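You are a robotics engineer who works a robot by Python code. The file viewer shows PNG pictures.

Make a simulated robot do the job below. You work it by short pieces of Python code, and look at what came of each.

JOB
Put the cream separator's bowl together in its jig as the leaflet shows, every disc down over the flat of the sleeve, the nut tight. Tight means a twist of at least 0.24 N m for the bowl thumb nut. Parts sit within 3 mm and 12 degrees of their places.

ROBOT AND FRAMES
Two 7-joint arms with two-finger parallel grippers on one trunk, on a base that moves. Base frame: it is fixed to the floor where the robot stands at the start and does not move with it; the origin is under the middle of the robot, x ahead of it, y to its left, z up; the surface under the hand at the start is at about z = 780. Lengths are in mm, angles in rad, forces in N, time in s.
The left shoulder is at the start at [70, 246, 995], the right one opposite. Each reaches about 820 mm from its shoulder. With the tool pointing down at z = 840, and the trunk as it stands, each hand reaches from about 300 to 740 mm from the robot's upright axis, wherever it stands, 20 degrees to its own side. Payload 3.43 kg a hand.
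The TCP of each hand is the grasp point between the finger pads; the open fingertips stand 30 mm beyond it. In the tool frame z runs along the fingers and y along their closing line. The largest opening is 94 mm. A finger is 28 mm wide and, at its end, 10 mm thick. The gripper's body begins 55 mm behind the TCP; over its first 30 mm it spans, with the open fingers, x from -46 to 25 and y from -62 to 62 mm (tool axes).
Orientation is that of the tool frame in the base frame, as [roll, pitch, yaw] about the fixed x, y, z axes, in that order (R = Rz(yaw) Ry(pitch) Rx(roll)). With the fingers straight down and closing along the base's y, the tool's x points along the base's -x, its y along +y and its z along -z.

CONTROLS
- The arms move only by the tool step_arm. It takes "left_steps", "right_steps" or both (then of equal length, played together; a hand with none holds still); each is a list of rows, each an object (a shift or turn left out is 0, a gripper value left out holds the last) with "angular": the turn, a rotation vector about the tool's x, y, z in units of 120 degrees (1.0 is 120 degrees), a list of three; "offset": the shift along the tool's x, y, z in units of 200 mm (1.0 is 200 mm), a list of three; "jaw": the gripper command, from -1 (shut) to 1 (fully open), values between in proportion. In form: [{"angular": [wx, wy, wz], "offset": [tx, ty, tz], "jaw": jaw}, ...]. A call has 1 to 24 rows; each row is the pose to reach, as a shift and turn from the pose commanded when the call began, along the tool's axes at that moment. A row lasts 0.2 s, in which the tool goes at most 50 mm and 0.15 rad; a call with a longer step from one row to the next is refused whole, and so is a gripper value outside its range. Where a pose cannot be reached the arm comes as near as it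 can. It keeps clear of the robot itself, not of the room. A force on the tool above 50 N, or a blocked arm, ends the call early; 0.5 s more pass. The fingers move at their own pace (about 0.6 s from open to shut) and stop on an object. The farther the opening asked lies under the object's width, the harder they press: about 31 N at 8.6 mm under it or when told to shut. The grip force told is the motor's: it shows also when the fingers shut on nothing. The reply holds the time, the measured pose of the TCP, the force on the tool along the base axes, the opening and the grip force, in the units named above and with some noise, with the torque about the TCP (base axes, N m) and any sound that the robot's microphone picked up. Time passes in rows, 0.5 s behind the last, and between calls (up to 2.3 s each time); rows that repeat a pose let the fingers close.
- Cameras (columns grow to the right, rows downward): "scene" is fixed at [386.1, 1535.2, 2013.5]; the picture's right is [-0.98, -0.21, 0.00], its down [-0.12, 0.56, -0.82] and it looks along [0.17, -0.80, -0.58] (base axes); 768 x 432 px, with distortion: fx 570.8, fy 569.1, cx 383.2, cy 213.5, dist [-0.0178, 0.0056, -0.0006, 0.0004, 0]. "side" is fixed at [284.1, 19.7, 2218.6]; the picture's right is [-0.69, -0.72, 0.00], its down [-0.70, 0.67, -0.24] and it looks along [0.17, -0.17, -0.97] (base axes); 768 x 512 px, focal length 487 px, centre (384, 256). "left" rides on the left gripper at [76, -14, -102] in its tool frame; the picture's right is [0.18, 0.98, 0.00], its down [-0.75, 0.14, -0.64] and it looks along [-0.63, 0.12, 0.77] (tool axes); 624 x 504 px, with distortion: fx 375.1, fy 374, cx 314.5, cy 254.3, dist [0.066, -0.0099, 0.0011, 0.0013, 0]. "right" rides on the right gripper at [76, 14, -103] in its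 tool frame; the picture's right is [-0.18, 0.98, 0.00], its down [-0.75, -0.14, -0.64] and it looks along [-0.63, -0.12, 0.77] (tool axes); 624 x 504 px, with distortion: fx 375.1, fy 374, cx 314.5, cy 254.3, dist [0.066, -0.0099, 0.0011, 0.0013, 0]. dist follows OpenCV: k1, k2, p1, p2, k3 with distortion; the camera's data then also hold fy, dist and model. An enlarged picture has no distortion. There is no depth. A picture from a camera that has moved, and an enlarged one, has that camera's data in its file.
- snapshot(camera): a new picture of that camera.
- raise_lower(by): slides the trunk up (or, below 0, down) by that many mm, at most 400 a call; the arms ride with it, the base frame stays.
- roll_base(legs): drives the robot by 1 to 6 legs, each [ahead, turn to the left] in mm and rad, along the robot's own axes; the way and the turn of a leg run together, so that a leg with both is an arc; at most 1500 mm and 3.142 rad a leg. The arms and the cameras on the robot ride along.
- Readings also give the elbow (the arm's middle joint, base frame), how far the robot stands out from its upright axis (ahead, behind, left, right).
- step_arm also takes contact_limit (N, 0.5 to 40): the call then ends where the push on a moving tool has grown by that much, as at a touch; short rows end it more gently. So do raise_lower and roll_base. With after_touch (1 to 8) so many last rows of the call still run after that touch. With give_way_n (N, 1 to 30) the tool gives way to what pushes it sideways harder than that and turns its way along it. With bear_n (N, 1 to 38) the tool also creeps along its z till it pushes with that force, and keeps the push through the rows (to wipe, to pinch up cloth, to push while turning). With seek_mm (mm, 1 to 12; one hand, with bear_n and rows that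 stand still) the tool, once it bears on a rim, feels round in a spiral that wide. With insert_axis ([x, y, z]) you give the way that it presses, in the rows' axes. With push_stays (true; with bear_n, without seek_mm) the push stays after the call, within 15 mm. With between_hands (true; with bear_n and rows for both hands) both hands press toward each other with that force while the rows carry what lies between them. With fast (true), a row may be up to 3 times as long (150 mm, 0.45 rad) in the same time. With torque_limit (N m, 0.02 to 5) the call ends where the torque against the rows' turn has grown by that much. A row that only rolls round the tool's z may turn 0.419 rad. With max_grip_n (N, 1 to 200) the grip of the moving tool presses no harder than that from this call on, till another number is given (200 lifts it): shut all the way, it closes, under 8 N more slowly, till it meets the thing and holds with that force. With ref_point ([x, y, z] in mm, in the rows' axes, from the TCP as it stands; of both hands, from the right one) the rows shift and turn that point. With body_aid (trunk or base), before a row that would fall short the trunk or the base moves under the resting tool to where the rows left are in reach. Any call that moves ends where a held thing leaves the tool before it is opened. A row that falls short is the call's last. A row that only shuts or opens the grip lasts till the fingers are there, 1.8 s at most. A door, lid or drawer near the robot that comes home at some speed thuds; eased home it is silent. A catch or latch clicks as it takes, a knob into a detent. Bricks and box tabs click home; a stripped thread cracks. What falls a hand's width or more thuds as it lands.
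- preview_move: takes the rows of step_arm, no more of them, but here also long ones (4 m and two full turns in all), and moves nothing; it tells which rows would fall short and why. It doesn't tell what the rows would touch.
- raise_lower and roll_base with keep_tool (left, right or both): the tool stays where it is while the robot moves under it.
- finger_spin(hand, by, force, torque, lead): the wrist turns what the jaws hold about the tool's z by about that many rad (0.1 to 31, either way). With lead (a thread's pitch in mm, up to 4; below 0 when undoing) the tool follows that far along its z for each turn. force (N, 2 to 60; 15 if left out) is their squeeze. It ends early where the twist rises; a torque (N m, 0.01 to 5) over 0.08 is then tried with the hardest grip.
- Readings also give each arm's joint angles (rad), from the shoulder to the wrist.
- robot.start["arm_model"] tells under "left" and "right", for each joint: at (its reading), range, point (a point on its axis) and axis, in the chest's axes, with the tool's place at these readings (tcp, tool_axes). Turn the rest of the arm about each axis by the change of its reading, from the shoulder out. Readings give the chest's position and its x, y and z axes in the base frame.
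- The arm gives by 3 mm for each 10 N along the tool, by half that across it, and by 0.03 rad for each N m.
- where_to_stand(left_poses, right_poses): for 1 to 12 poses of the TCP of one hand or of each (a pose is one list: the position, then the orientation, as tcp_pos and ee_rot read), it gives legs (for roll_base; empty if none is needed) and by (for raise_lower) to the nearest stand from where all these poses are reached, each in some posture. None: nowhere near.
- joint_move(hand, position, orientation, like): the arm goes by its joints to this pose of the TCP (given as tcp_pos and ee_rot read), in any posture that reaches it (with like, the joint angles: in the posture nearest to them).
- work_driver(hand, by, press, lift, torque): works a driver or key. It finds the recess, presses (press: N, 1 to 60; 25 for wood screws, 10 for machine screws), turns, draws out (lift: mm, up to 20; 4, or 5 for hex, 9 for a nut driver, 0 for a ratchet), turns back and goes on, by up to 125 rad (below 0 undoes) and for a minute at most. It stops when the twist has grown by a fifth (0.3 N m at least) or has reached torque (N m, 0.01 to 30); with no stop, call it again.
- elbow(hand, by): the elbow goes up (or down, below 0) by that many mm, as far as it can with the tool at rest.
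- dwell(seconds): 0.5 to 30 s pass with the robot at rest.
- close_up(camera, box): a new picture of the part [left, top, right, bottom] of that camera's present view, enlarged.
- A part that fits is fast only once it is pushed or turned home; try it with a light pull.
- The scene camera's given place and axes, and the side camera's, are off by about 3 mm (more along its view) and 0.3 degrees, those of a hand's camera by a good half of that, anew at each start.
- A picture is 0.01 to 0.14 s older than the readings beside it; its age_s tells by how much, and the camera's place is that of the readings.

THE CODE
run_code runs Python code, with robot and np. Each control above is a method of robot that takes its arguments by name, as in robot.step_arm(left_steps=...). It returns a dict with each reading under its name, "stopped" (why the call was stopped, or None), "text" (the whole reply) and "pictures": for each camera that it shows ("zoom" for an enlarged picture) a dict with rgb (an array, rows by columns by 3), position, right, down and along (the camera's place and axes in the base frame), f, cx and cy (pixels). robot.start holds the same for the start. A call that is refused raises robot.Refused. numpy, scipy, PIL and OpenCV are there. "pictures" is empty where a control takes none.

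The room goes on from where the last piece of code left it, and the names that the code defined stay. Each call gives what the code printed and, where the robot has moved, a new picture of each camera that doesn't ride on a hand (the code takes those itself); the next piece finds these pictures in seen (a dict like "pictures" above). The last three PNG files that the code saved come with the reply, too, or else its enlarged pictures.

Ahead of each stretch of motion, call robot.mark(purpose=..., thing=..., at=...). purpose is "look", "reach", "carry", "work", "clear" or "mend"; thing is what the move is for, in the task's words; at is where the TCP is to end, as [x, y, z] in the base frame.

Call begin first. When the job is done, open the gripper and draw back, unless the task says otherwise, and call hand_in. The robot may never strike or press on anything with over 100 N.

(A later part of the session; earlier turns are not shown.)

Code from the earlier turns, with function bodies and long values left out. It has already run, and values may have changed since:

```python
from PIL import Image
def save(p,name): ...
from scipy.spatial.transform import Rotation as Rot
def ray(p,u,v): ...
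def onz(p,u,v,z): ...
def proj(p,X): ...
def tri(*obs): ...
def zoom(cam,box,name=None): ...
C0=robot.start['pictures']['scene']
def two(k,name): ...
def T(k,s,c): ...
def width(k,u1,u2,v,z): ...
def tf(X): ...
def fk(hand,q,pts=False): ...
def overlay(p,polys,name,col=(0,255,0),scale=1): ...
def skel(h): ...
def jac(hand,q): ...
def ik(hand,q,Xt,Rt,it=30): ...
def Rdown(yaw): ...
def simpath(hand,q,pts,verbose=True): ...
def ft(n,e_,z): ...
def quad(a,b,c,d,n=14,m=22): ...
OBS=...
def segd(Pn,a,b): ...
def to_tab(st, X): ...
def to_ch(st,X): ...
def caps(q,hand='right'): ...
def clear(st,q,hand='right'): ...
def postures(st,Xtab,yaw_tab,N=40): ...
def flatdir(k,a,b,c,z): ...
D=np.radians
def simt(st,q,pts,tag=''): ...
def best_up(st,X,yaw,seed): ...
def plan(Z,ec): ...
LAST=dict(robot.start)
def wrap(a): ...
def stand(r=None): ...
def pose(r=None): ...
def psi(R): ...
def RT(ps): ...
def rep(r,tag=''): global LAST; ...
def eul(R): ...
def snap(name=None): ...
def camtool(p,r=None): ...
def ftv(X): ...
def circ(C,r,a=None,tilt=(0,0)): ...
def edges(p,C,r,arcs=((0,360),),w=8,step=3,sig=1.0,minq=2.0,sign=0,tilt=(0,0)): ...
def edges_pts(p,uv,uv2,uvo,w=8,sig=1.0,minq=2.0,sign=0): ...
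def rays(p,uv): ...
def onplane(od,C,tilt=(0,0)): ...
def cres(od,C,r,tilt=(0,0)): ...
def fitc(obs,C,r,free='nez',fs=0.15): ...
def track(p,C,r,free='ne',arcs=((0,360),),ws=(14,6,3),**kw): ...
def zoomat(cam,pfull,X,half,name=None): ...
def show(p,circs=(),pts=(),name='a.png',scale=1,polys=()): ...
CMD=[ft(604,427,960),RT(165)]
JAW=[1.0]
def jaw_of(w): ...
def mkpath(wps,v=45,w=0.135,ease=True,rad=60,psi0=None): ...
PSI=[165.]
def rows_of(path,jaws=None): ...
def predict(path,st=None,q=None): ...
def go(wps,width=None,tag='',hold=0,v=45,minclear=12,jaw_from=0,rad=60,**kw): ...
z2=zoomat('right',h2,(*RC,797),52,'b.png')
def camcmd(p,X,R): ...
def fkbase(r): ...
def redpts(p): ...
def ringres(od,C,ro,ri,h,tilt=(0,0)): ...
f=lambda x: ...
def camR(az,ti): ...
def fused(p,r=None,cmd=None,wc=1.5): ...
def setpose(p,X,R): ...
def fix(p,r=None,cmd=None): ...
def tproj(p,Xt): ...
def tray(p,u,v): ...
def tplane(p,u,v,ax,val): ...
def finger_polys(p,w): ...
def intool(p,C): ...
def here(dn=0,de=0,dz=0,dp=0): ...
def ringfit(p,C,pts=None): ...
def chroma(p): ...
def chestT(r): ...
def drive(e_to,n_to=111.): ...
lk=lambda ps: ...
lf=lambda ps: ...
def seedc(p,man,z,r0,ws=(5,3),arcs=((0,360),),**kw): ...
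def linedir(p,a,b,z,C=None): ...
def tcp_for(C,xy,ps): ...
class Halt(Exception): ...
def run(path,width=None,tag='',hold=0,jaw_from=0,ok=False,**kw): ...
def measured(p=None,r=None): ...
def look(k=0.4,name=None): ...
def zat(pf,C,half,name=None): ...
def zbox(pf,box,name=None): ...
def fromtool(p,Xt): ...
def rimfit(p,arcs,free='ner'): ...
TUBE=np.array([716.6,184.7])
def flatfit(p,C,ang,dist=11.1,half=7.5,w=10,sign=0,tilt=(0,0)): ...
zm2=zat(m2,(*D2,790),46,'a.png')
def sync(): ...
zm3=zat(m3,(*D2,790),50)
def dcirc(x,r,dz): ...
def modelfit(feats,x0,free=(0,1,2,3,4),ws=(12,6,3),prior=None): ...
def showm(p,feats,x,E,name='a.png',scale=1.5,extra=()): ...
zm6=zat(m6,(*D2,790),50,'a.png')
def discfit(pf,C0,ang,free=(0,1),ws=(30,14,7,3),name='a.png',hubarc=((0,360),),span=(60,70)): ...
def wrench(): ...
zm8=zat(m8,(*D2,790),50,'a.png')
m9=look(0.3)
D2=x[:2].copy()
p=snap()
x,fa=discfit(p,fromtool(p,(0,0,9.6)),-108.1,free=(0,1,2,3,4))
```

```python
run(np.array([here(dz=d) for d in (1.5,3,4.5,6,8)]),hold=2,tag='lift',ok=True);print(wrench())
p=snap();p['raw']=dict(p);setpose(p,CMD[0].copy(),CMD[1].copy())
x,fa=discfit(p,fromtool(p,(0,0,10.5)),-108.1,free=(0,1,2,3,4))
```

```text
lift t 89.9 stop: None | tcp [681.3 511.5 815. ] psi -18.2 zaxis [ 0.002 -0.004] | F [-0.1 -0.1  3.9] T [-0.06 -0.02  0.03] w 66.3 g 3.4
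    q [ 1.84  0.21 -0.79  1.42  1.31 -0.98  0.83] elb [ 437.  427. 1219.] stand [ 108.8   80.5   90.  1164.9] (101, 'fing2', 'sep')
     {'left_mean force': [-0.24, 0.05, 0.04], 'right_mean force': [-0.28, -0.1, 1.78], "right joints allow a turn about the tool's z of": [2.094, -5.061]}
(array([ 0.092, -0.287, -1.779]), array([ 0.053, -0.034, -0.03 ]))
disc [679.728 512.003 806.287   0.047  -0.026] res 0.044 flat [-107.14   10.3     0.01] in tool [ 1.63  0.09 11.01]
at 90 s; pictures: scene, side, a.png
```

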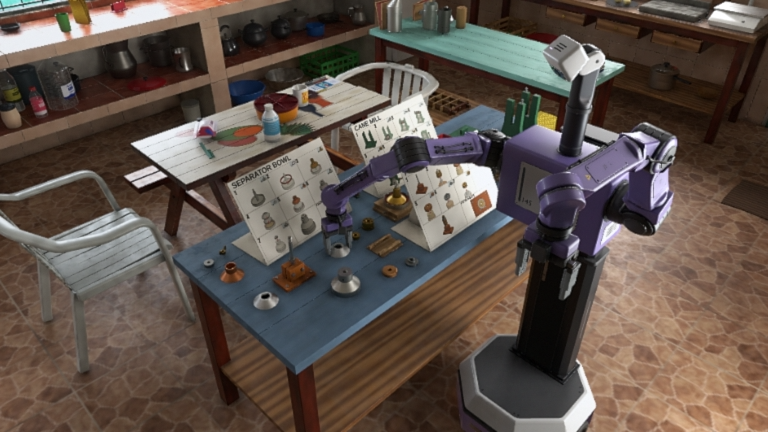

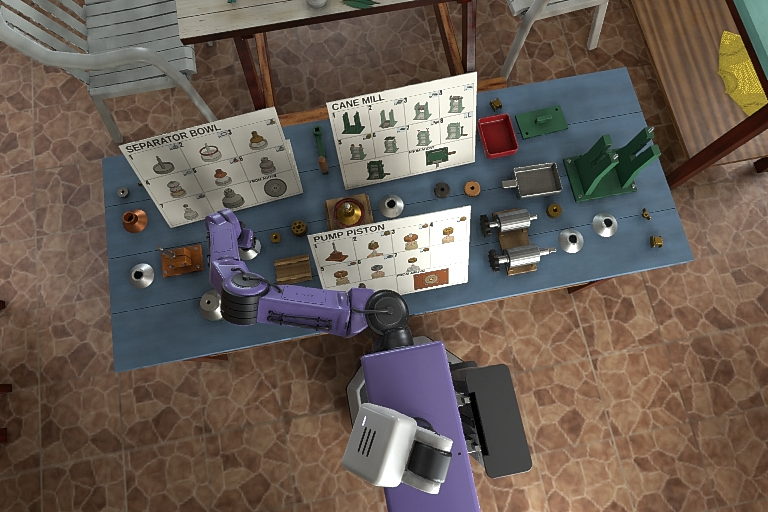

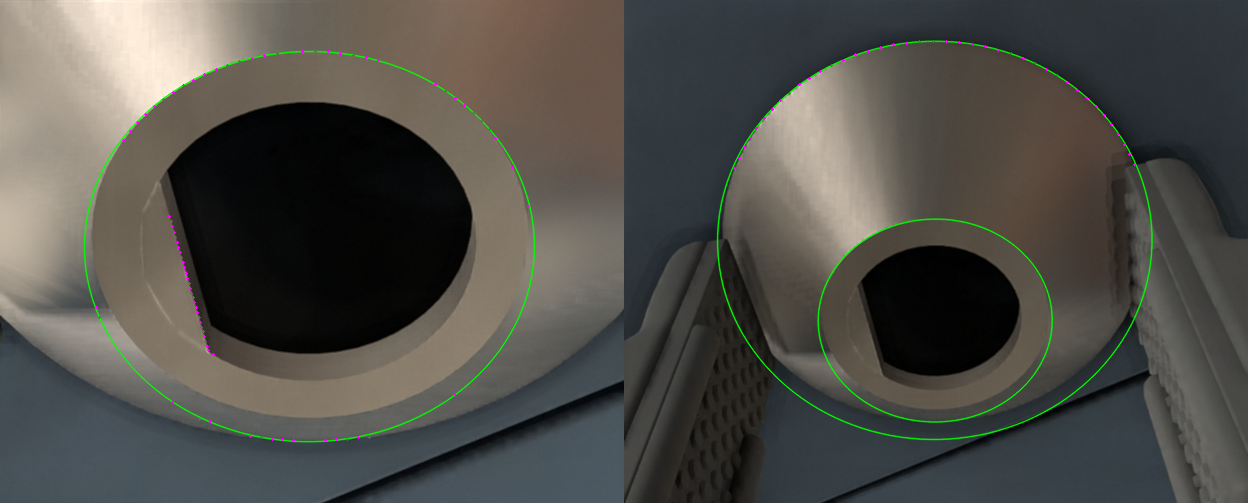

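```python
def fit_saved(p,z0=9.6):
    c=psi(p['tool'][1])+170
    fe=[(p,18.69,0,((0,360),),0),(p,38.55,-20.2,((c-70,c+75),),0),(p,14.32,0,((c-40,c+45),),1)]
    x,res,E=modelfit(fe[:2],fromtool(p,(0,0,z0)),free=(0,1),ws=(14,7))
    x,res,E=modelfit(fe,x,free=(0,1,2,3,4),ws=(5,3,3))
    X,R=p['tool'];N=R.T@ft(-x[3],-x[4],1)
    return intool(p,x[:3]).round(3),(-N[:2]/N[2]).round(4),res
print('7N one finger',fit_saved(zm6));print('18N',fit_saved(zm8));print('m2 (tcp 816)',fit_saved(zm2,16));print('m3',fit_saved(zm3,11))
pf=snap();pf['raw']=dict(pf);setpose(pf,CMD[0].copy(),CMD[1].copy())
zbox(pf,[175,160,275,260],'a.png');zbox(pf,[385,115,485,215],'b.png')
u,v=proj(C0,pose()[0])[0];zoom('scene',[u-24,v-10,u+24,v+24],'c.png')
```

```text
7N one finger (array([-0.196,  0.49 ,  9.678]), array([-0.005,  0.007]), 0.039)
18N (array([0.323, 0.535, 9.352]), array([-0.003,  0.011]), 0.037)
m2 (tcp 816) (array([-0.114,  0.298, 15.831]), array([-0.003, -0.004]), 0.037)
m3 (array([-0.369, -2.878, 11.294]), array([ 0.002, -0.054]), 0.034)
at 90 s; pictures: a.png, b.png, c.png
```

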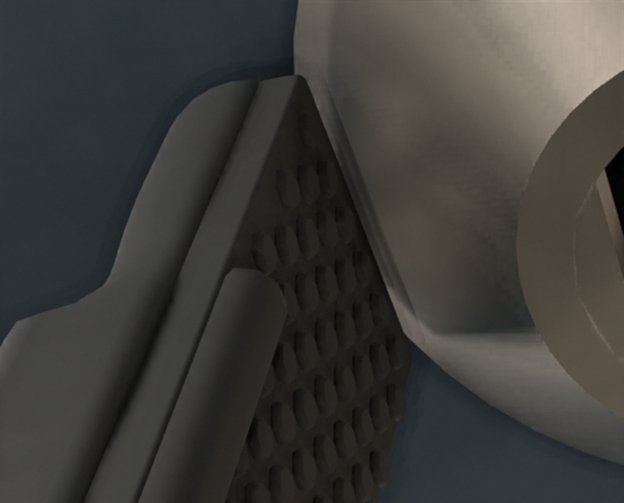

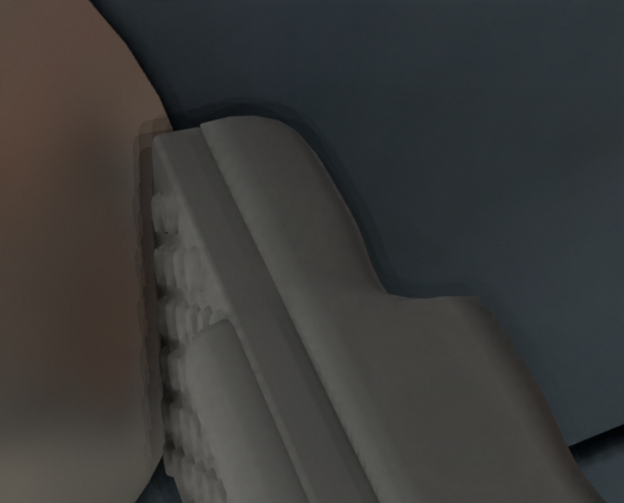

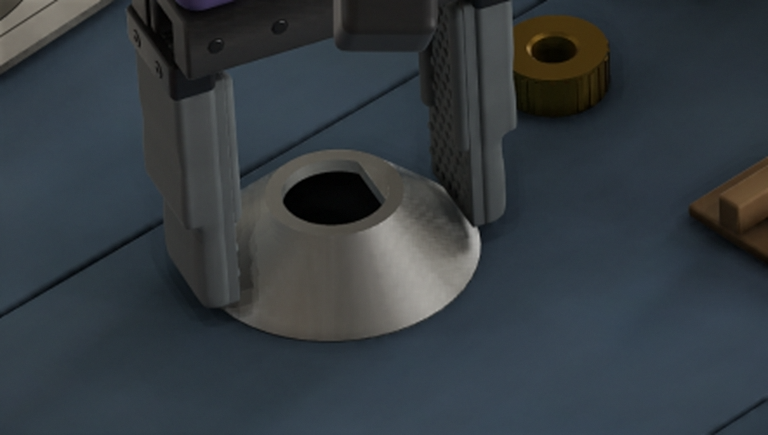

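```python
def RP(ps,ga=0): return RT(ps)@Rot.from_euler('y',D(ga)).as_matrix()
def gam(R): return np.degrees(np.arctan2(R[2,0],-R[2,2]))
REF=np.array([-10.,0,26.])
def at_ref(P_,ps,ga=45,ref=None):
    ref=REF if ref is None else np.array(ref,float)
    return (*tf(ft(*P_)-RP(ps,ga)@ref),ps,ga)
def full(p): return np.array(list(p)+[0]*(5-len(p)),float)
def state(): return np.r_[tf(CMD[0]),PSI[0],gam(CMD[1])]
def here(dn=0,de=0,dz=0,dp=0):
    s=state()+[dn,de,dz,dp,0];s[4]=45. if abs(s[4]-45)<1.5 else (0. if abs(s[4])<1.5 else s[4]);return s
def mkpath(wps,v=45,w=0.135,ease=True,rad=60,start=None):
    K=[state() if start is None else full(start)]+[full(p) for p in wps];pts=[K[0]]
    for i in range(1,len(K)-1):
        a,b,c=K[i-1],K[i],K[i+1];la=np.linalg.norm((a-b)[:3]);lc=np.linalg.norm((c-b)[:3])
        A=b+(a-b)*min(rad/max(la,1e-6),0.5);C=b+(c-b)*min(rad/max(lc,1e-6),0.5)
        pts+=[(1-t)**2*A+2*t*(1-t)*b+t*t*C for t in np.linspace(0,1,12)]
    pts.append(K[-1]);pts=np.array(pts);d=np.diff(pts,axis=0)
    c=np.r_[0,np.cumsum(np.maximum(np.linalg.norm(d[:,:3],axis=1)/v,np.linalg.norm(D(d[:,3:]),axis=1)/w)+1e-9)];L=c[-1]
    if ease and L>1.2:
        N=int(np.ceil(L+1.6));sp_=np.ones(N);sp_[0]=0.55;sp_[-1]=0.3;sp_[-2]=0.65;s=np.cumsum(sp_)/sp_.sum()*L
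    else:
        N=max(int(np.ceil(L)),1);s=np.linspace(0,L,N+1)[1:]
    return np.array([np.interp(s,c,pts[:,k]) for k in range(5)]).T
def rows_of(path,jaws=None):
    X0,R0=CMD;rows=[]
    for i,p in enumerate(path):
        X=ft(*p[:3]);R=RP(p[3],p[4])
        row={'offset':(R0.T@(X-X0)/200).tolist(),'angular':(Rot.from_matrix(R0.T@R).as_rotvec()/D(120)).tolist()}
        if jaws is not None: row['jaw']=float(jaws[i])
        rows.append(row)
    return rows
def run(path,width=None,tag='',hold=0,jaw_from=0,ok=False,**kw):
    path=np.array([full(p) for p in path]);path=np.vstack([path]+[path[-1:]]*hold);N=len(path);jaws=None
    if width is not None:
        j1=jaw_of(width);jaws=[JAW[0] if i<jaw_from else j1 for i in range(N)];JAW[0]=j1
    i=0
    while i<N:
        j=min(i+24,N)
        while abs(path[j-1][3]-PSI[0])>165: j-=1
        r=robot.step_arm(right_steps=rows_of(path[i:j],None if jaws is None else jaws[i:j]),**kw)
        CMD[0]=ft(*path[j-1][:3]);CMD[1]=RP(*path[j-1][3:]);PSI[0]=path[j-1][3];i=j
        if r['stopped'] or i>=N: rep(r,tag)
        if r['stopped']:
            sync()
            if not ok and 'as much as was asked' not in r['stopped']: raise Halt(r['stopped'])
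            break
    return r
def ring_pts(c,r_,z,n=12): a=np.linspace(0,2*np.pi,n,endpoint=False);return np.c_[c[0]+r_*np.cos(a),c[1]+r_*np.sin(a),np.full(n,z)]
OBS['pump']=quad((603,294,1047),(603,-130,1047),(451,-130,782),(451,294,782),20,30)
OBS['spindle']=np.array([[717,185,z] for z in (880,893,906.)]);OBS['hood']=np.vstack([ring_pts((523,622),23,851),ring_pts((523,622),46,800)])
OBS['crank']=ring_pts((889,234),14,866,6);OBS['rodjig']=np.array([[n_,e_,z] for n_ in(655,705) for e_ in(640,680,720) for z in(800,835)],float)
OBS['rod']=np.array([[678,705,z] for z in np.linspace(830,945,10)])
def caps(q,hand='right'):
    X,R,o=fk(hand,q,True);t=lambda v:X+R@np.array(v,float)
    return {'upper':(o[1][0],o[3][0],65),'fore1':(o[3][0],o[4][0],60),'fore':(o[4][0],o[5][0],52),'wrist':(o[5][0],o[5][0]+1,72),
      'tool':(o[5][0],t([-8,0,-100]),52),'body':(t([-10,-45,-72]),t([-10,45,-72]),36),'cam':(t([80,14,-108]),t([80,14,-107]),27),
      'fing':(t([0,-WID[0]/2-6,-50]),t([0,-WID[0]/2-6,16]),16),'fing2':(t([0,WID[0]/2+6,-50]),t([0,WID[0]/2+6,16]),16)}
WID=[90]
def predict(path,st=None,q=None,tag='predict'):
    st=st or stand();q=np.array(LAST['right_joint angles'] if q is None else q);cl=(1e9,);worst=0;step=0;lo6=9;mg=9
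    for p in path:
        qn,er=ik('right',q,to_ch(st,p[:3]),Rdown(D(p[3])-st[2])@Rot.from_euler('y',D(p[4])).as_matrix());step=max(step,np.abs(qn-q).max());q=qn
        worst=max(worst,er);cl=min(cl,clear(st,q));lo6=min(lo6,abs(q[5]))
    print('  ',tag,'q',q.round(2),'err',round(worst,1),cl,'rows',len(path),'maxstep',round(step,2),'min|j6|',round(lo6,2),'elb z',round(fk('right',q,True)[2][3][0][2]));return q,worst,cl
def go(wps,width=None,tag='',hold=0,v=45,minclear=12,jaw_from=0,rad=60,**kw):
    path=mkpath(wps,v=v,rad=rad);q,er,cl=predict(path)
    assert er<1 and cl[0]>=minclear,'not clear'
    return run(path,width,tag,hold,jaw_from,**kw)
def sim(seq,st=None,q=None,start=None):
    st=st or stand();q=np.array(LAST['right_joint angles']) if q is None else q;cur=state() if start is None else full(start)
    for name,wps in seq:
        if name=='drive':
            for s in np.linspace(0,1,12):
                cl=clear((st[0],st[1]+s*(wps-st[1]),st[2],st[3]),q)
                if cl[0]<25: print('    drive!',cl)
            cur=cur+[0,wps-st[1],0,0,0];st=(st[0],wps,st[2],st[3]);continue
        path=mkpath(wps,start=cur);q,_,_=predict(path,st,q,name);cur=path[-1]
    return st,q,cur
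# cradle from the picture taken over it
print([tf(onz(z2,*uv,796)).round(1) for uv in [(18,300),(528,62),(122,475),(562,296)]])
CR=np.array([588.,381.])
D2=np.array([681.3,511.3])
out=sim([('hover',[(*D2,870,-30,5),at_ref((*D2,850),-108)]),('in',[at_ref((*D2,799),-108)]),
 ('carry',[at_ref((*D2,850),-108),at_ref((*CR,850),-20),at_ref((*CR,815),-20)]),
 ('regrasp',[at_ref((*CR,850),-20),(*CR,880,-90,0),(*CR,820,-90,0)]),
 ('jig',[(*CR,900,-90),(717,340,955,-80),(717,185,955,-70),(717,185,880,-70)])])
```

```text
[array([616.2, 431.7, 796. ]), array([615.2, 330.8, 796. ]), array([567.7, 430.5, 796. ]), array([568.7, 330.6, 796. ])]
   hover q [ 2.36  0.52 -0.69  1.99  2.53 -0.8   0.65] err 0.0 (20, 'wrist', 'pump') rows 15 maxstep 0.22 min|j6| 0.77 elb z 156
   in q [ 2.2   0.61 -0.58  1.9   2.63 -0.85  0.57] err 0.0 (26, 'fore', 'pump') rows 2 maxstep 0.09 min|j6| 0.83 elb z 113
   carry q [ 2.13  0.66 -0.79  1.72  1.46 -1.51  0.51] err 0.0 (12, 'fore', 'pump') rows 15 maxstep 0.17 min|j6| 0.83 elb z 96
   regrasp q [ 2.05  0.05 -0.74  2.11  1.66 -0.73  1.44] err 0.0 (-33, 'wrist', 'pump') rows 14 maxstep 0.21 min|j6| 0.73 elb z 115
   jig q [ 2.32  0.56 -1.29  2.05  1.39 -0.83  0.67] err 0.0 (11, 'body', 'spindle') rows 11 maxstep 0.19 min|j6| 0.76 elb z 150
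at 90 s; pictures: none, as the robot has not moved
```

```python
CR=np.array([592.,392.]);RR=np.array([-8.3,0,24.3])
def tail(pl_,pr_=90,pj=90):
    return [('place',[at_ref((*CR,850),pl_),at_ref((*CR,815),pl_)]),
 ('regrasp',[at_ref((*CR,835),pl_),at_ref((*CR,835),pr_),at_ref((*CR,796),pr_,ref=RR)]),
 ('jig',[at_ref((*CR,880),pr_,ref=RR),at_ref((700,350,925),pj,ref=RR),at_ref((717,185,925),pj,ref=RR),at_ref((717,185,842),pj,ref=RR)])]
for ec in (80,170):
    print(ec);WID[0]=20
    out=sim([('drive',ec),('hover',[at_ref((*D2,840),-18)]),('in',[at_ref((*D2,799),-18)]),('up',[at_ref((*D2,850),-18)])]+tail(90),start=(681.3,511.3-(ec-80),850,-18,0))
```

```text
80
   hover q [ 1.86  0.84 -0.45  0.92  1.39 -1.81  1.14] err 0.0 (41, 'wrist', 'sep') rows 8 maxstep 0.13 min|j6| 1.08 elb z 28
   in q [ 1.66  0.86 -0.32  0.79  1.43 -1.81  1.14] err 0.0 (20, 'wrist', 'sep') rows 1 maxstep 0.2 min|j6| 1.81 elb z -12
   up q [ 1.91  0.84 -0.47  0.94  1.37 -1.81  1.15] err 0.0 (33, 'wrist', 'sep') rows 2 maxstep 0.13 min|j6| 1.81 elb z 37
   place q [ 1.9   0.13 -0.57  1.53  0.54 -1.38 -0.24] err 0.0 (47, 'wrist', 'sep') rows 16 maxstep 0.13 min|j6| 1.38 elb z 69
   regrasp q [ 1.84  0.15 -0.55  1.48  0.55 -1.36 -0.23] err 0.0 (62, 'wrist', 'hood') rows 3 maxstep 0.07 min|j6| 1.36 elb z 51
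   jig q [ 2.04  0.48 -0.89  1.79  0.19 -0.91 -0.7 ] err 0.0 (0, 'fing', 'spindle') rows 11 maxstep 0.13 min|j6| 0.91 elb z 94
170
    drive! (22, 'body', 'rodjig')
    drive! (19, 'body', 'rodjig')
    drive! (18, 'body', 'rodjig')
    drive! (15, 'fing2', 'rodjig')
   hover q [ 2.1   0.87 -0.7   1.24  1.31 -1.73  0.88] err 0.0 (41, 'wrist', 'sep') rows 8 maxstep 0.32 min|j6| 0.95 elb z 69
   in q [ 1.94  0.92 -0.56  1.15  1.3  -1.69  0.86] err 0.1 (20, 'wrist', 'sep') rows 1 maxstep 0.17 min|j6| 1.69 elb z 35
   up q [ 2.15  0.86 -0.73  1.26  1.3  -1.73  0.89] err 0.0 (33, 'wrist', 'sep') rows 2 maxstep 0.11 min|j6| 1.71 elb z 77
   place q [ 1.98  0.14 -0.62  1.85  0.43 -1.07 -0.42] err 0.0 (47, 'wrist', 'sep') rows 16 maxstep 0.12 min|j6| 1.07 elb z 92
   regrasp q [ 1.92  0.16 -0.59  1.8   0.43 -1.05 -0.41] err 0.0 (62, 'wrist', 'hood') rows 3 maxstep 0.07 min|j6| 1.05 elb z 74
   jig q [ 2.07  0.6  -1.01  1.92  0.07 -0.67 -0.86] err 0.0 (0, 'fing', 'spindle') rows 11 maxstep 0.12 min|j6| 0.67 elb z 95
at 90 s; pictures: none, as the robot has not moved
```

```python
X,R=measured();CMD[0]=ft(681.3,511.3,815.0);CMD[1]=RT(-18.2);PSI[0]=-18.2
WID[0]=30
path=mkpath([(*D2,846,-18,8),at_ref((*D2,828),-18)],rad=20);predict(path)
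rows=rows_of(path,[jaw_of(76)]*3+[-1]*(len(path)-3));print(path[:4].round())
r=robot.step_arm(right_steps=rows,max_grip_n=200);rep(r,'hover');CMD[0]=ft(*path[-1][:3]);CMD[1]=RP(*path[-1][3:]);PSI[0]=path[-1][3];JAW[0]=-1
n1=look(0.6,'b.png');x,fa=discfit(n1,(*D2,800.3),-108,free=(0,1,2))
```

```text
predict q [ 1.81  0.84 -0.42  0.89  1.4  -1.81  1.14] err 0.1 (35, 'wrist', 'sep') rows 8 maxstep 0.14 min|j6| 1.05 elb z 17
[[681. 511. 830. -18.   4.]
 [682. 511. 842. -18.  11.]
 [684. 510. 847. -18.  18.]
 [686. 510. 849. -18.  25.]]
hover t 91.9 stop: None | tcp [692.6 508.3 852.7] psi -18.1 zaxis [-0.672  0.213] | F [ 0.2  0.5 -0.3] T [ 0.01  0.01 -0.05] w 0.2 g 23.8
    q [ 1.8   0.84 -0.43  0.89  1.41 -1.81  1.14] elb [ 582.  338. 1183.] stand [ 110.8   81.5   90.  1167.2] (34, 'wrist', 'sep')
     {"right joints allow a turn about the tool's z of": [1.745, -4.189]}
   meas-est [ 1.31 -0.33 -0.43] [-0.005  0.002  0.003]
disc [681.443 511.195 802.047   0.      0.   ] res 0.034 flat [-98.03  11.55   0.  ] in tool [-27.64   0.07  44.66]
at 92 s; pictures: scene, side, b.png, a.png
```

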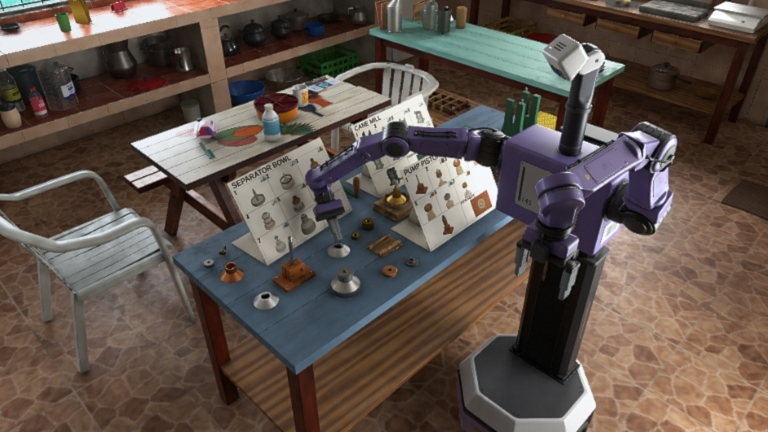

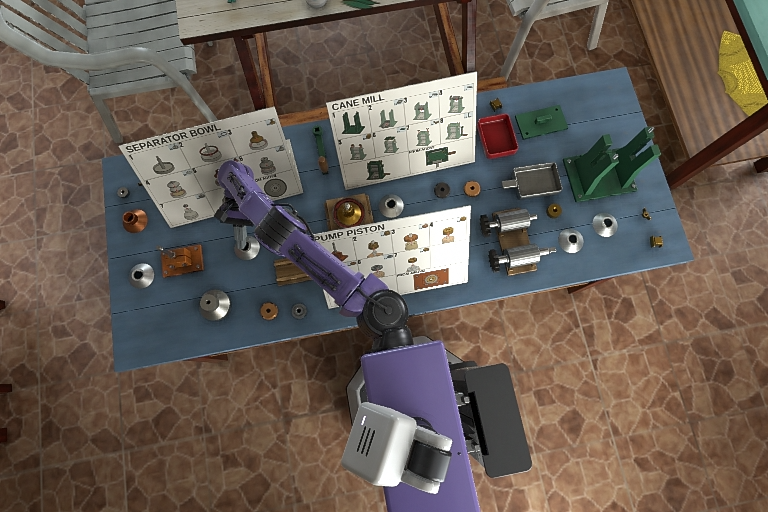

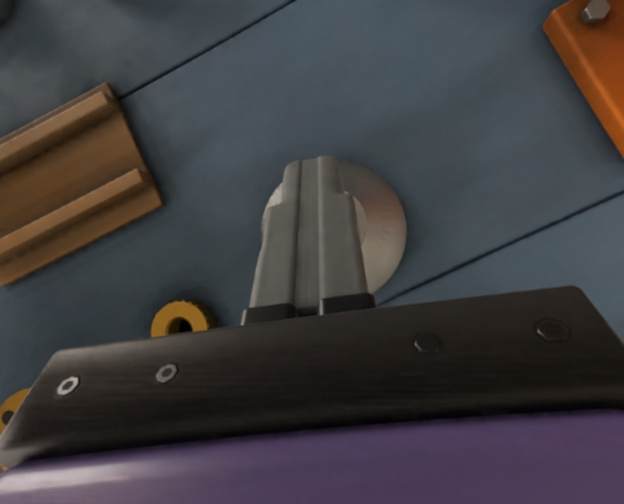

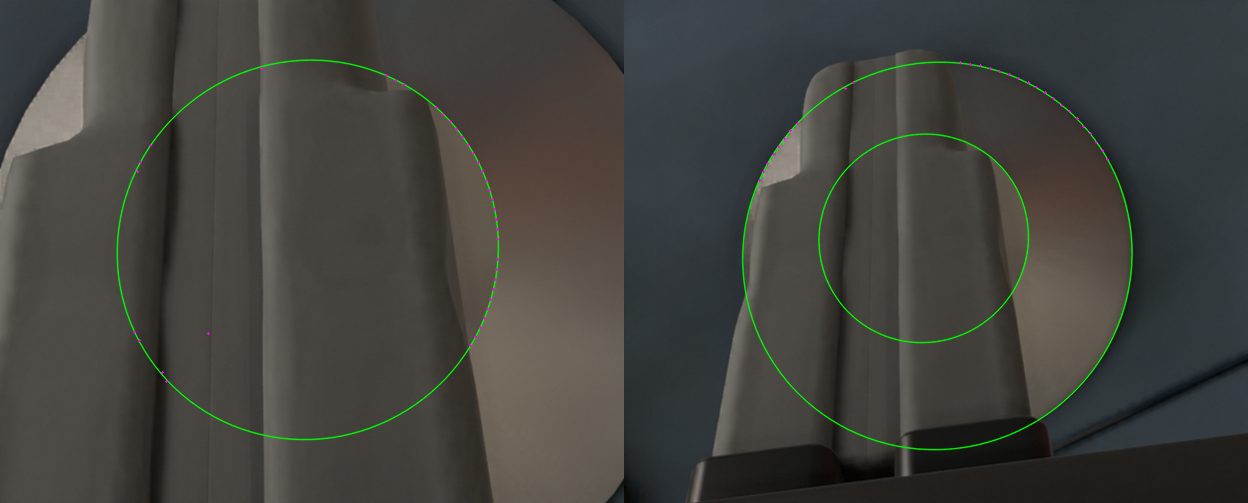

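```python
D2=np.array([681.4,511.2]);c_=D2+1.6*lf(-18)
robot.mark(purpose='mend',thing='disc 1',at=ft(*at_ref((*c_,799.5),-18)[:3]).round().tolist())
r=go([at_ref((*c_,799.5),-18)],tag='dip',v=8,contact_limit=3)
n2=look(0.4);zn2=zat(n2,(*D2,790),48)
run(np.array([here()]*3),width=8,tag='spread',ok=True)
n3=snap();n3['raw']=dict(n3);setpose(n3,*n2['tool']);zn3=zat(n3,(*D2,790),48)
Image.fromarray(np.hstack([zn2['rgb'],zn3['rgb']])).save('a.png')
u,v=proj(C0,ft(*D2,800))[0];zoom('scene',[u-30,v-28,u+20,v+14],'c.png')
```

```text
predict q [ 1.66  0.85 -0.33  0.8   1.44 -1.81  1.13] err 0.1 (20, 'wrist', 'sep') rows 6 maxstep 0.03 min|j6| 1.8 elb z -12
dip t 93.8 stop: None | tcp [692.3 509.6 824. ] psi -18.0 zaxis [-0.677  0.217] | F [-0.6 -0.3  1. ] T [-0.01  0.01 -0.04] w 0.2 g 24.1
    q [ 1.64  0.86 -0.31  0.78  1.44 -1.82  1.14] elb [ 582.  336. 1149.] stand [ 110.8   81.5   90.  1167.2] (18, 'wrist', 'sep')
     {"right joints allow a turn about the tool's z of": [1.745, -4.189]}
   meas-est [ 0.25  0.26 -0.48] [0.004 0.004 0.003]
spread t 94.4 stop: None | tcp [692.2 509.7 824.5] psi -17.6 zaxis [-0.67   0.217] | F [-1.   0.4  0.6] T [ 0.05  0.05 -0.03] w 5.4 g 0.0
    q [ 1.66  0.86 -0.33  0.8   1.43 -1.8   1.13] elb [ 579.  337. 1154.] stand [ 110.4   81.5   90.  1167.2] (21, 'wrist', 'sep')
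     {'left_mean force': [0.3, 0.1, -0.37], 'right_mean force': [0.3, 0.3, 1.07], "right joints allow a turn about the tool's z of": [1.745, -4.189]}
at 94 s; pictures: scene, side, a.png, c.png
```

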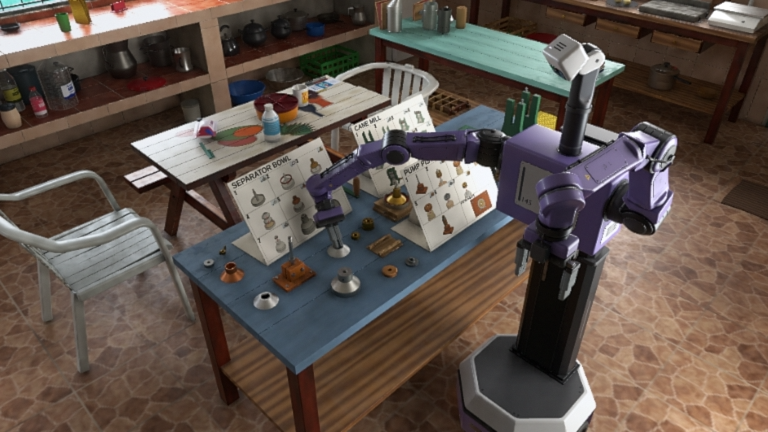

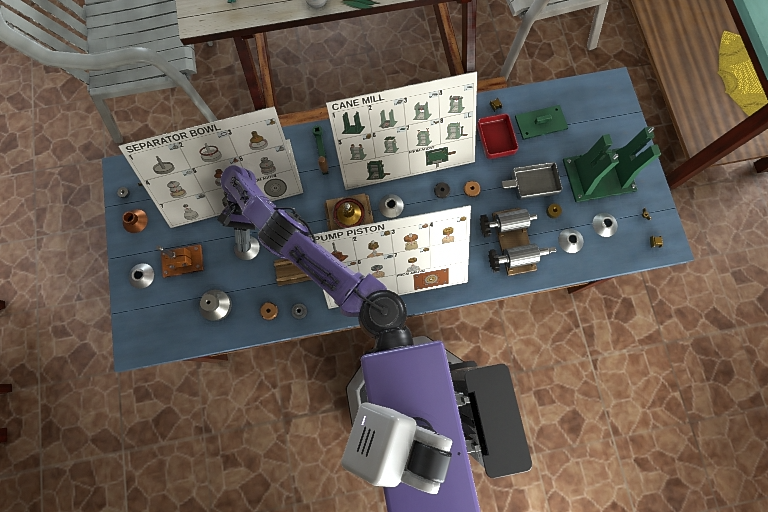

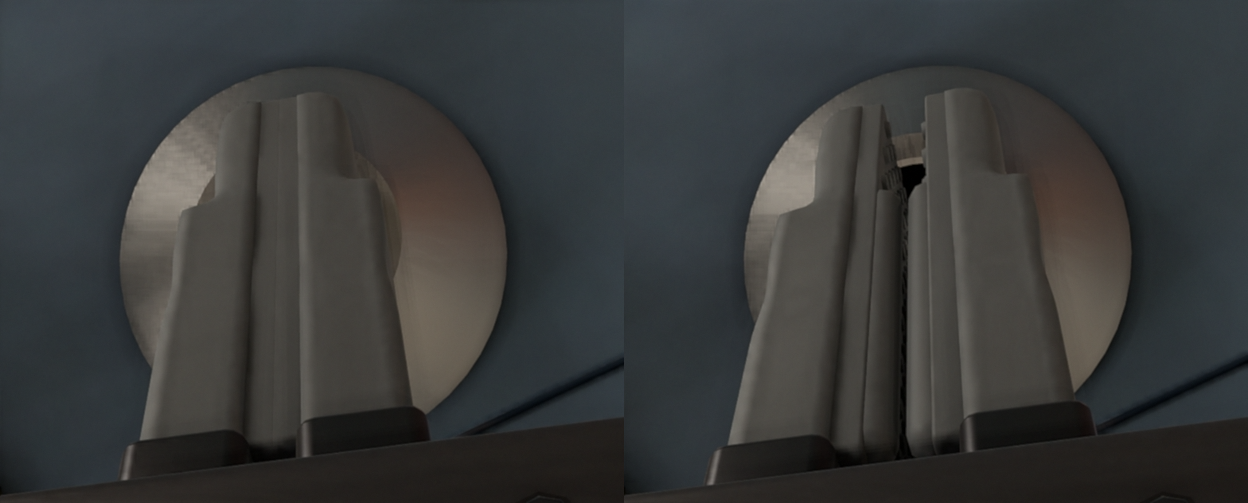

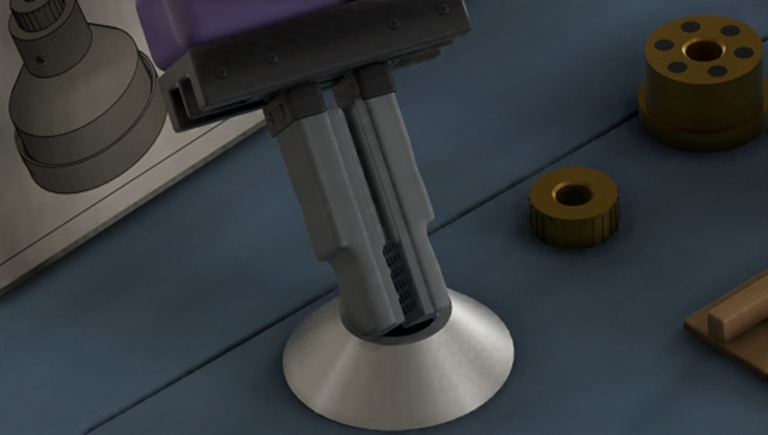

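```python
run([here(dz=d) for d in (2,5,8,11)],hold=1,tag='lift',ok=True)
n4=look(0.3);zn4=zbox(n4,[180,110,440,320],'a.png')
def rimonly(p,C0,free=(0,1,2),arcs=None):
    c=psi(p['tool'][1])
    fe=[(p,38.55,-20.2,arcs or ((c+35,c+150),(c+215,c+265)),0)]
    x,res,E=modelfit(fe,C0,free=free,ws=(10,5,3));print('rim',x.round(3),res,'in tool',intool(p,x[:3]).round(2));return x
rimonly(zn3,(*D2,800.3));rimonly(zn4,(*D2,811))
u,v=proj(C0,ft(*D2,800))[0];zoom('scene',[u-30,v-28,u+20,v+14],'c.png')
```

```text
lift t 95.7 stop: None | tcp [693.5 509.1 835.4] psi -17.8 zaxis [-0.669  0.216] | F [ 0.1 -0.5 -0.4] T [ 0.07 -0.01  0.  ] w 5.4 g 0.0
    q [ 1.72  0.85 -0.36  0.83  1.41 -1.8   1.13] elb [ 582.  337. 1167.] stand [ 110.7   81.4   90.  1167.2] (26, 'wrist', 'sep')
     {"right joints allow a turn about the tool's z of": [1.745, -4.189]}
   meas-est [ 0.86  0.07 -0.23] [-0.003 -0.005  0.002]
rim [682.166 510.909 802.325   0.      0.   ] 0.028 in tool [-8.47 -1.74 23.31]
rim [682.641 510.989 813.142   0.      0.   ] 0.02 in tool [-8.55 -1.66 23.3 ]
at 96 s; pictures: scene, side, a.png, c.png
```

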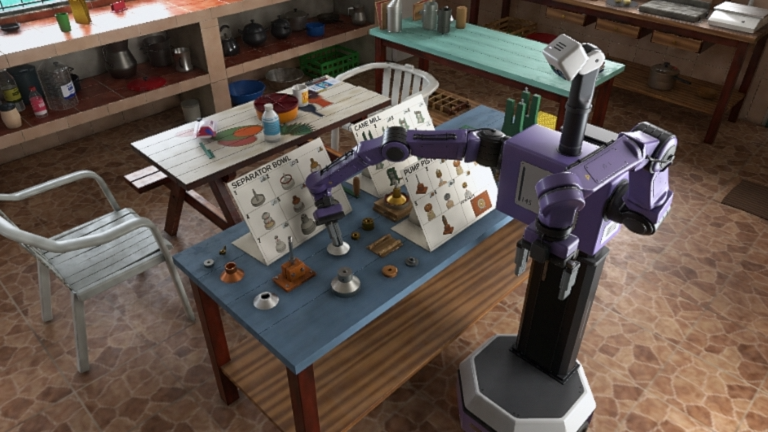

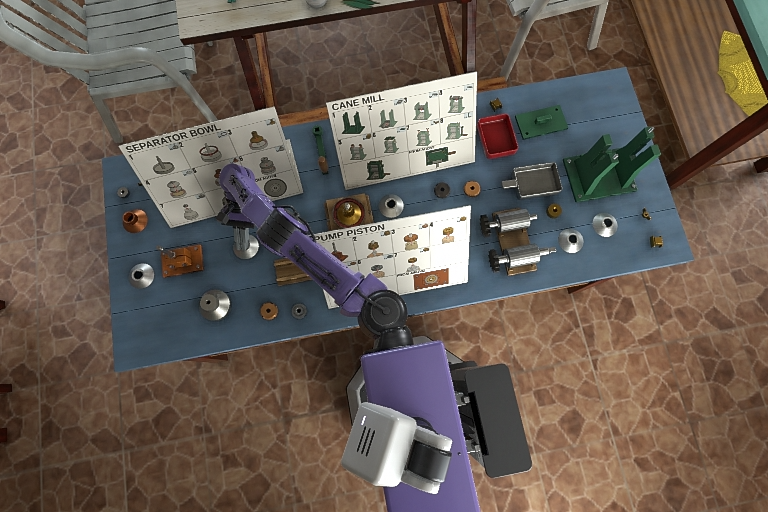

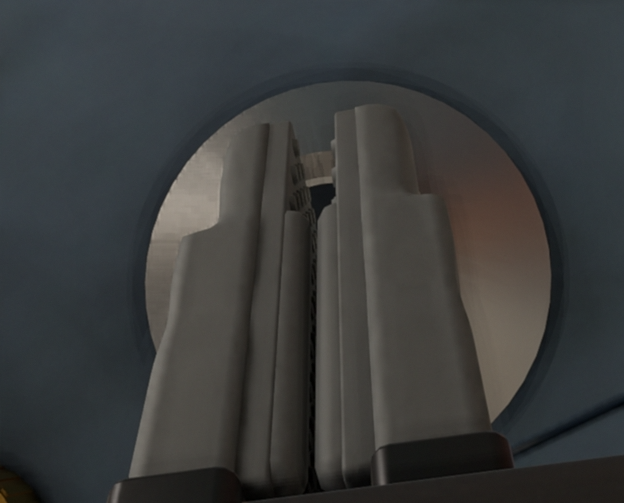

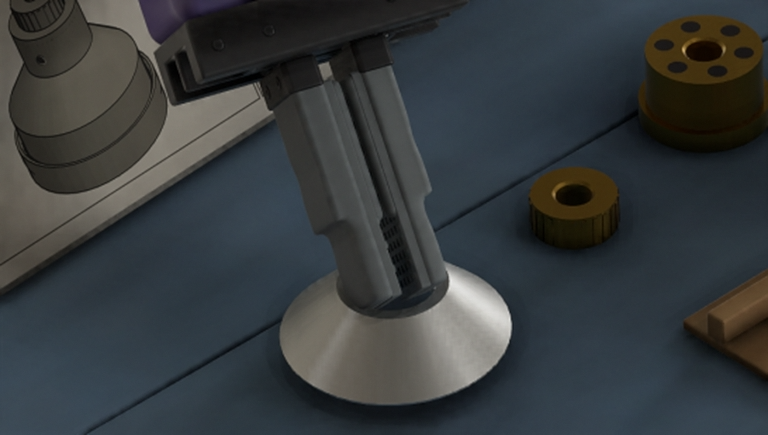

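```python
robot.mark(purpose='carry',thing='disc 1',at=ft(*at_ref((*CR,815.5),90)[:3]).round().tolist())
c_=CR+1.6*lf(90);WID[0]=10
go([at_ref((*D2,850),-10),at_ref((*c_,850),85),at_ref((*c_,822),90)],tag='carry',rad=30,v=35)
r=go([at_ref((*c_,812),90)],tag='set',v=2.5,contact_limit=2.5)
print('ref z',tf(CMD[0]+CMD[1]@REF))
p=look(0.3,'a.png')
```

```text
predict q [ 1.91  0.11 -0.58  1.55  0.56 -1.38 -0.25] err 0.0 (31, 'wrist', 'sep') rows 16 maxstep 0.13 min|j6| 1.38 elb z 72
carry t 99.3 stop: None | tcp [589.8 403.4 847.6] psi 90.2 zaxis [-0.006 -0.705] | F [ 0.2  0.2 -0.1] T [-0.03 -0.01  0.03] w 5.2 g 0.1
    q [ 1.92  0.1  -0.59  1.56  0.57 -1.38 -0.26] elb [ 401.  427. 1240.] stand [ 109.4   82.1   90.  1164.2] (85, 'wrist', 'hood')
     {"right joints allow a turn about the tool's z of": [3.491, -3.84]}
   predict q [ 1.89  0.11 -0.58  1.54  0.57 -1.37 -0.26] err 0.0 (76, 'wrist', 'hood') rows 6 maxstep 0.01 min|j6| 1.37 elb z 65
set t 101.3 stop: stopped in row 6 (right hand): the force on the tool changed by as much as was asked; the commanded pose now lies on the row's line, as far along as the tool got | tcp [589.9 403.8 838.8] psi 90.1 zaxis [-0.005 -0.706] | F [ 0.  -0.8  0.2] T [-0.06  0.02  0.  ] w 5.2 g 0.1
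    q [ 1.89  0.11 -0.58  1.53  0.58 -1.38 -0.26] elb [ 404.  433. 1232.] stand [ 109.1   82.1   90.  1164.2] (76, 'wrist', 'hood')
     {"right joints allow a turn about the tool's z of": [3.491, -3.84], 'stopped in row 6 (right hand)': "the force on the tool changed by as much as was asked; the commanded pose now lies on the row's line, as far along as the tool got"}
ref z [590.4   392.    813.047]
   meas-est [-0.74  0.    0.01] [ 0.004  0.004 -0.003]
at 101 s; pictures: scene, side, a.png
```

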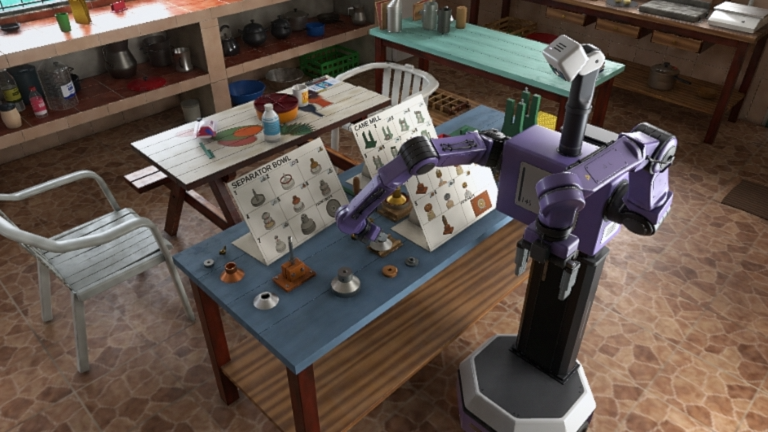

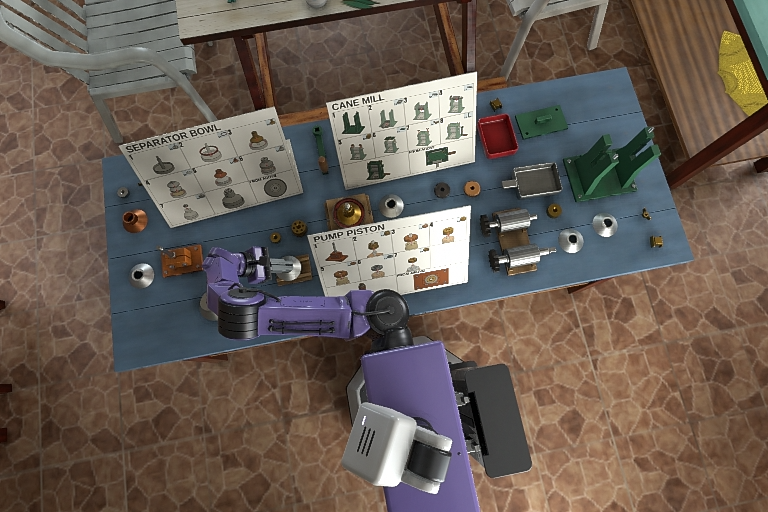

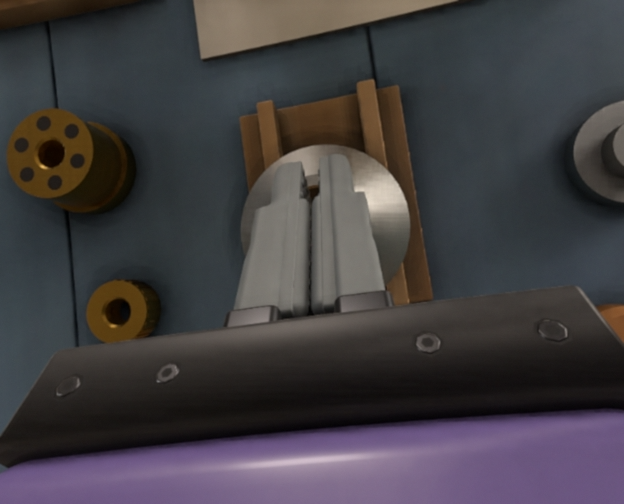

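```python
def rows_go(path,widths,tag='',**kw):
    path=np.array([full(p) for p in path]);r=robot.step_arm(right_steps=rows_of(path,[jaw_of(w) for w in widths]),**kw);JAW[0]=jaw_of(widths[-1])
    CMD[0]=ft(*path[-1][:3]);CMD[1]=RP(*path[-1][3:]);PSI[0]=path[-1][3];rep(r,tag)
    if r['stopped']:
        sync()
        if 'as much as was asked' not in r['stopped']: raise Halt(r['stopped'])
    return r
robot.mark(purpose='reach',thing='disc 1',at=ft(*at_ref((*CR,795),90,ref=RR)[:3]).round().tolist())
rows_go([here(),here(),here(dz=6),here(dz=13),here(dz=15),here(dz=15),here(dz=15)],[0,0,0,0,0,90,90],'hop')
p=look(0.4);x,fa=discfit(p,(*CR,815.3),0,free=(0,1,2,3,4),hubarc=((0,360),),span=(0,360))
```

```text
hop t 103.2 stop: None | tcp [589.3 404.6 852.9] psi 89.9 zaxis [-0.001 -0.71 ] | F [-0.2 -0.2  0.1] T [ 0.01 -0.04  0.02] w 90.1 g 0.1
    q [ 1.93  0.1  -0.59  1.56  0.57 -1.39 -0.25] elb [ 401.  429. 1245.] stand [ 109.2   82.1   90.  1164.2] (87, 'wrist', 'hood')
     {'left_mean force': [0.19, -0.12, -0.31], 'right_mean force': [-0.09, 0.21, -0.37], "right joints allow a turn about the tool's z of": [3.491, -3.84]}
   meas-est [-0.86  0.99 -0.1 ] [-0.003  0.002 -0.004]
disc [592.029 393.242 815.464  -0.002  -0.005] res 0.024 flat [ 0.82 10.93  0.  ] in tool [-19.54  -2.19  34.24]
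at 103 s; pictures: scene, side, a.png
```

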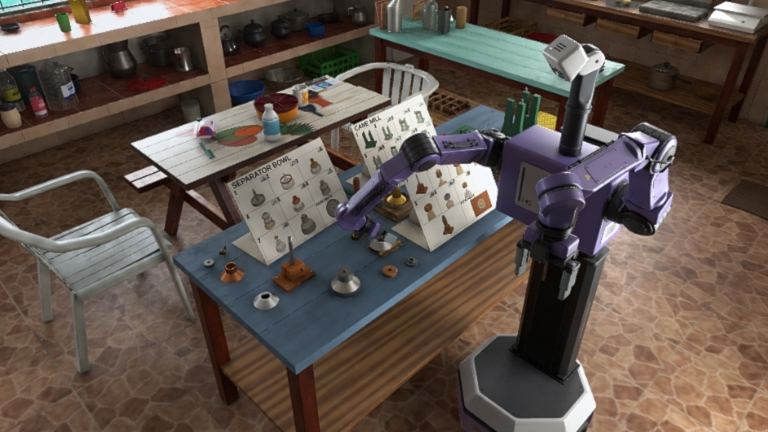

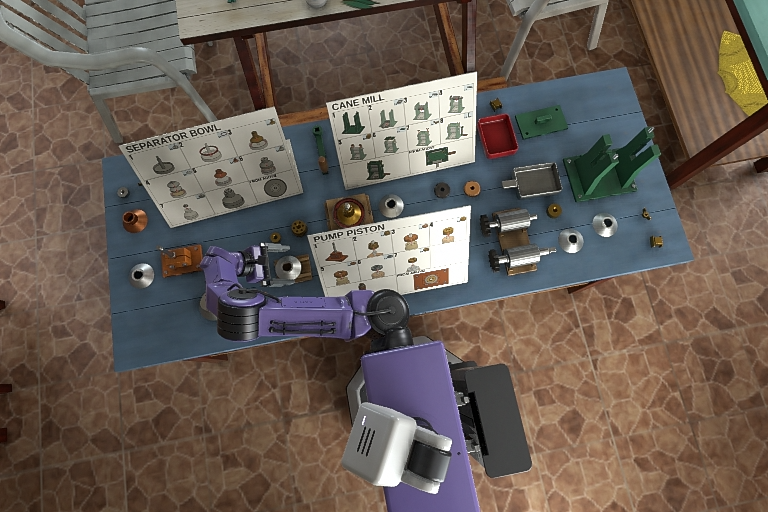

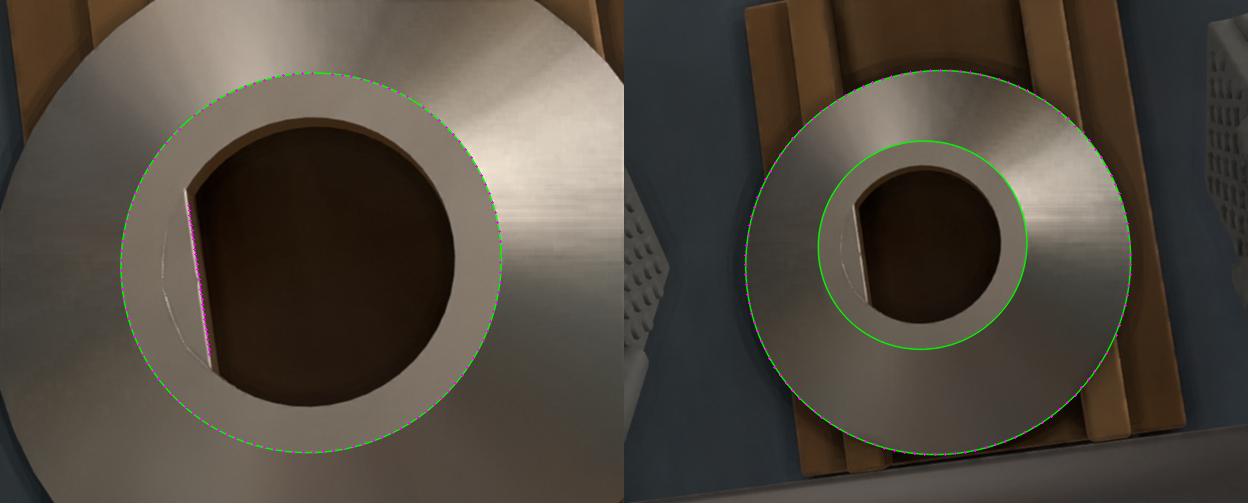

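```python
WID[0]=90
go([at_ref((x[0],x[1],x[2]-20.2),90,ref=RR)],tag='down',v=22)
robot.mark(purpose='carry',thing='disc 1',at=ft(*at_ref((*TUBE,842),90,ref=RR)[:3]).round().tolist())
run([here()]*3,width=70,tag='grip')
run([here(dz=3),here(dz=10),here(dz=20)],tag='lift')
p=look(0.3);x,fa=discfit(p,fromtool(p,RR+20.2*np.array([.707,0,-.707])),0,free=(0,1,2,3,4),span=(50,70))
```

```text
predict q [ 1.83  0.13 -0.56  1.49  0.57 -1.36 -0.25] err 0.1 (61, 'wrist', 'hood') rows 4 maxstep 0.04 min|j6| 1.36 elb z 50
down t 104.4 stop: None | tcp [592.7 405.4 819.1] psi 89.9 zaxis [-0.001 -0.71 ] | F [0.4 0.4 0. ] T [ 0.01  0.01 -0.02] w 90.1 g 0.0
    q [ 1.83  0.13 -0.56  1.48  0.57 -1.36 -0.24] elb [ 410.  433. 1214.] stand [ 109.3   82.2   90.  1164.2] (59, 'wrist', 'hood')
     {"right joints allow a turn about the tool's z of": [3.491, -3.84]}
grip t 105.4 stop: None | tcp [593.  405.7 818.8] psi 90.0 zaxis [ 0.   -0.71] | F [-0.8 -0.5  0.4] T [0.   0.01 0.03] w 77.1 g 24.8
    q [ 1.83  0.13 -0.56  1.48  0.57 -1.37 -0.24] elb [ 410.  433. 1214.] stand [ 109.2   82.1   90.  1164.2] (59, 'wrist', 'hood')
     {'left_mean force': [0.11, -0.36, 0.13], 'right_mean force': [-0.11, -0.21, 0.28], "right joints allow a turn about the tool's z of": [3.491, -3.84]}
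lift t 106.5 stop: None | tcp [591.5 402.9 839.3] psi 89.9 zaxis [-0.001 -0.709] | F [0.6 0.2 0.8] T [-0.01 -0.02  0.  ] w 77.1 g 24.3
    q [ 1.89  0.12 -0.58  1.53  0.56 -1.38 -0.24] elb [ 405.  429. 1228.] stand [ 109.    82.    90.  1164.2] (76, 'wrist', 'hood')
     {"right joints allow a turn about the tool's z of": [3.491, -3.84]}
   meas-est [-0.73 -1.26  0.39] [-0.003  0.001 -0.002]
disc [591.658 392.195 835.385   0.002  -0.007] res 0.017 flat [ 0.78 10.94  0.  ] in tool [ 6.3   0.14 10.64]
at 107 s; pictures: scene, side, a.png
```

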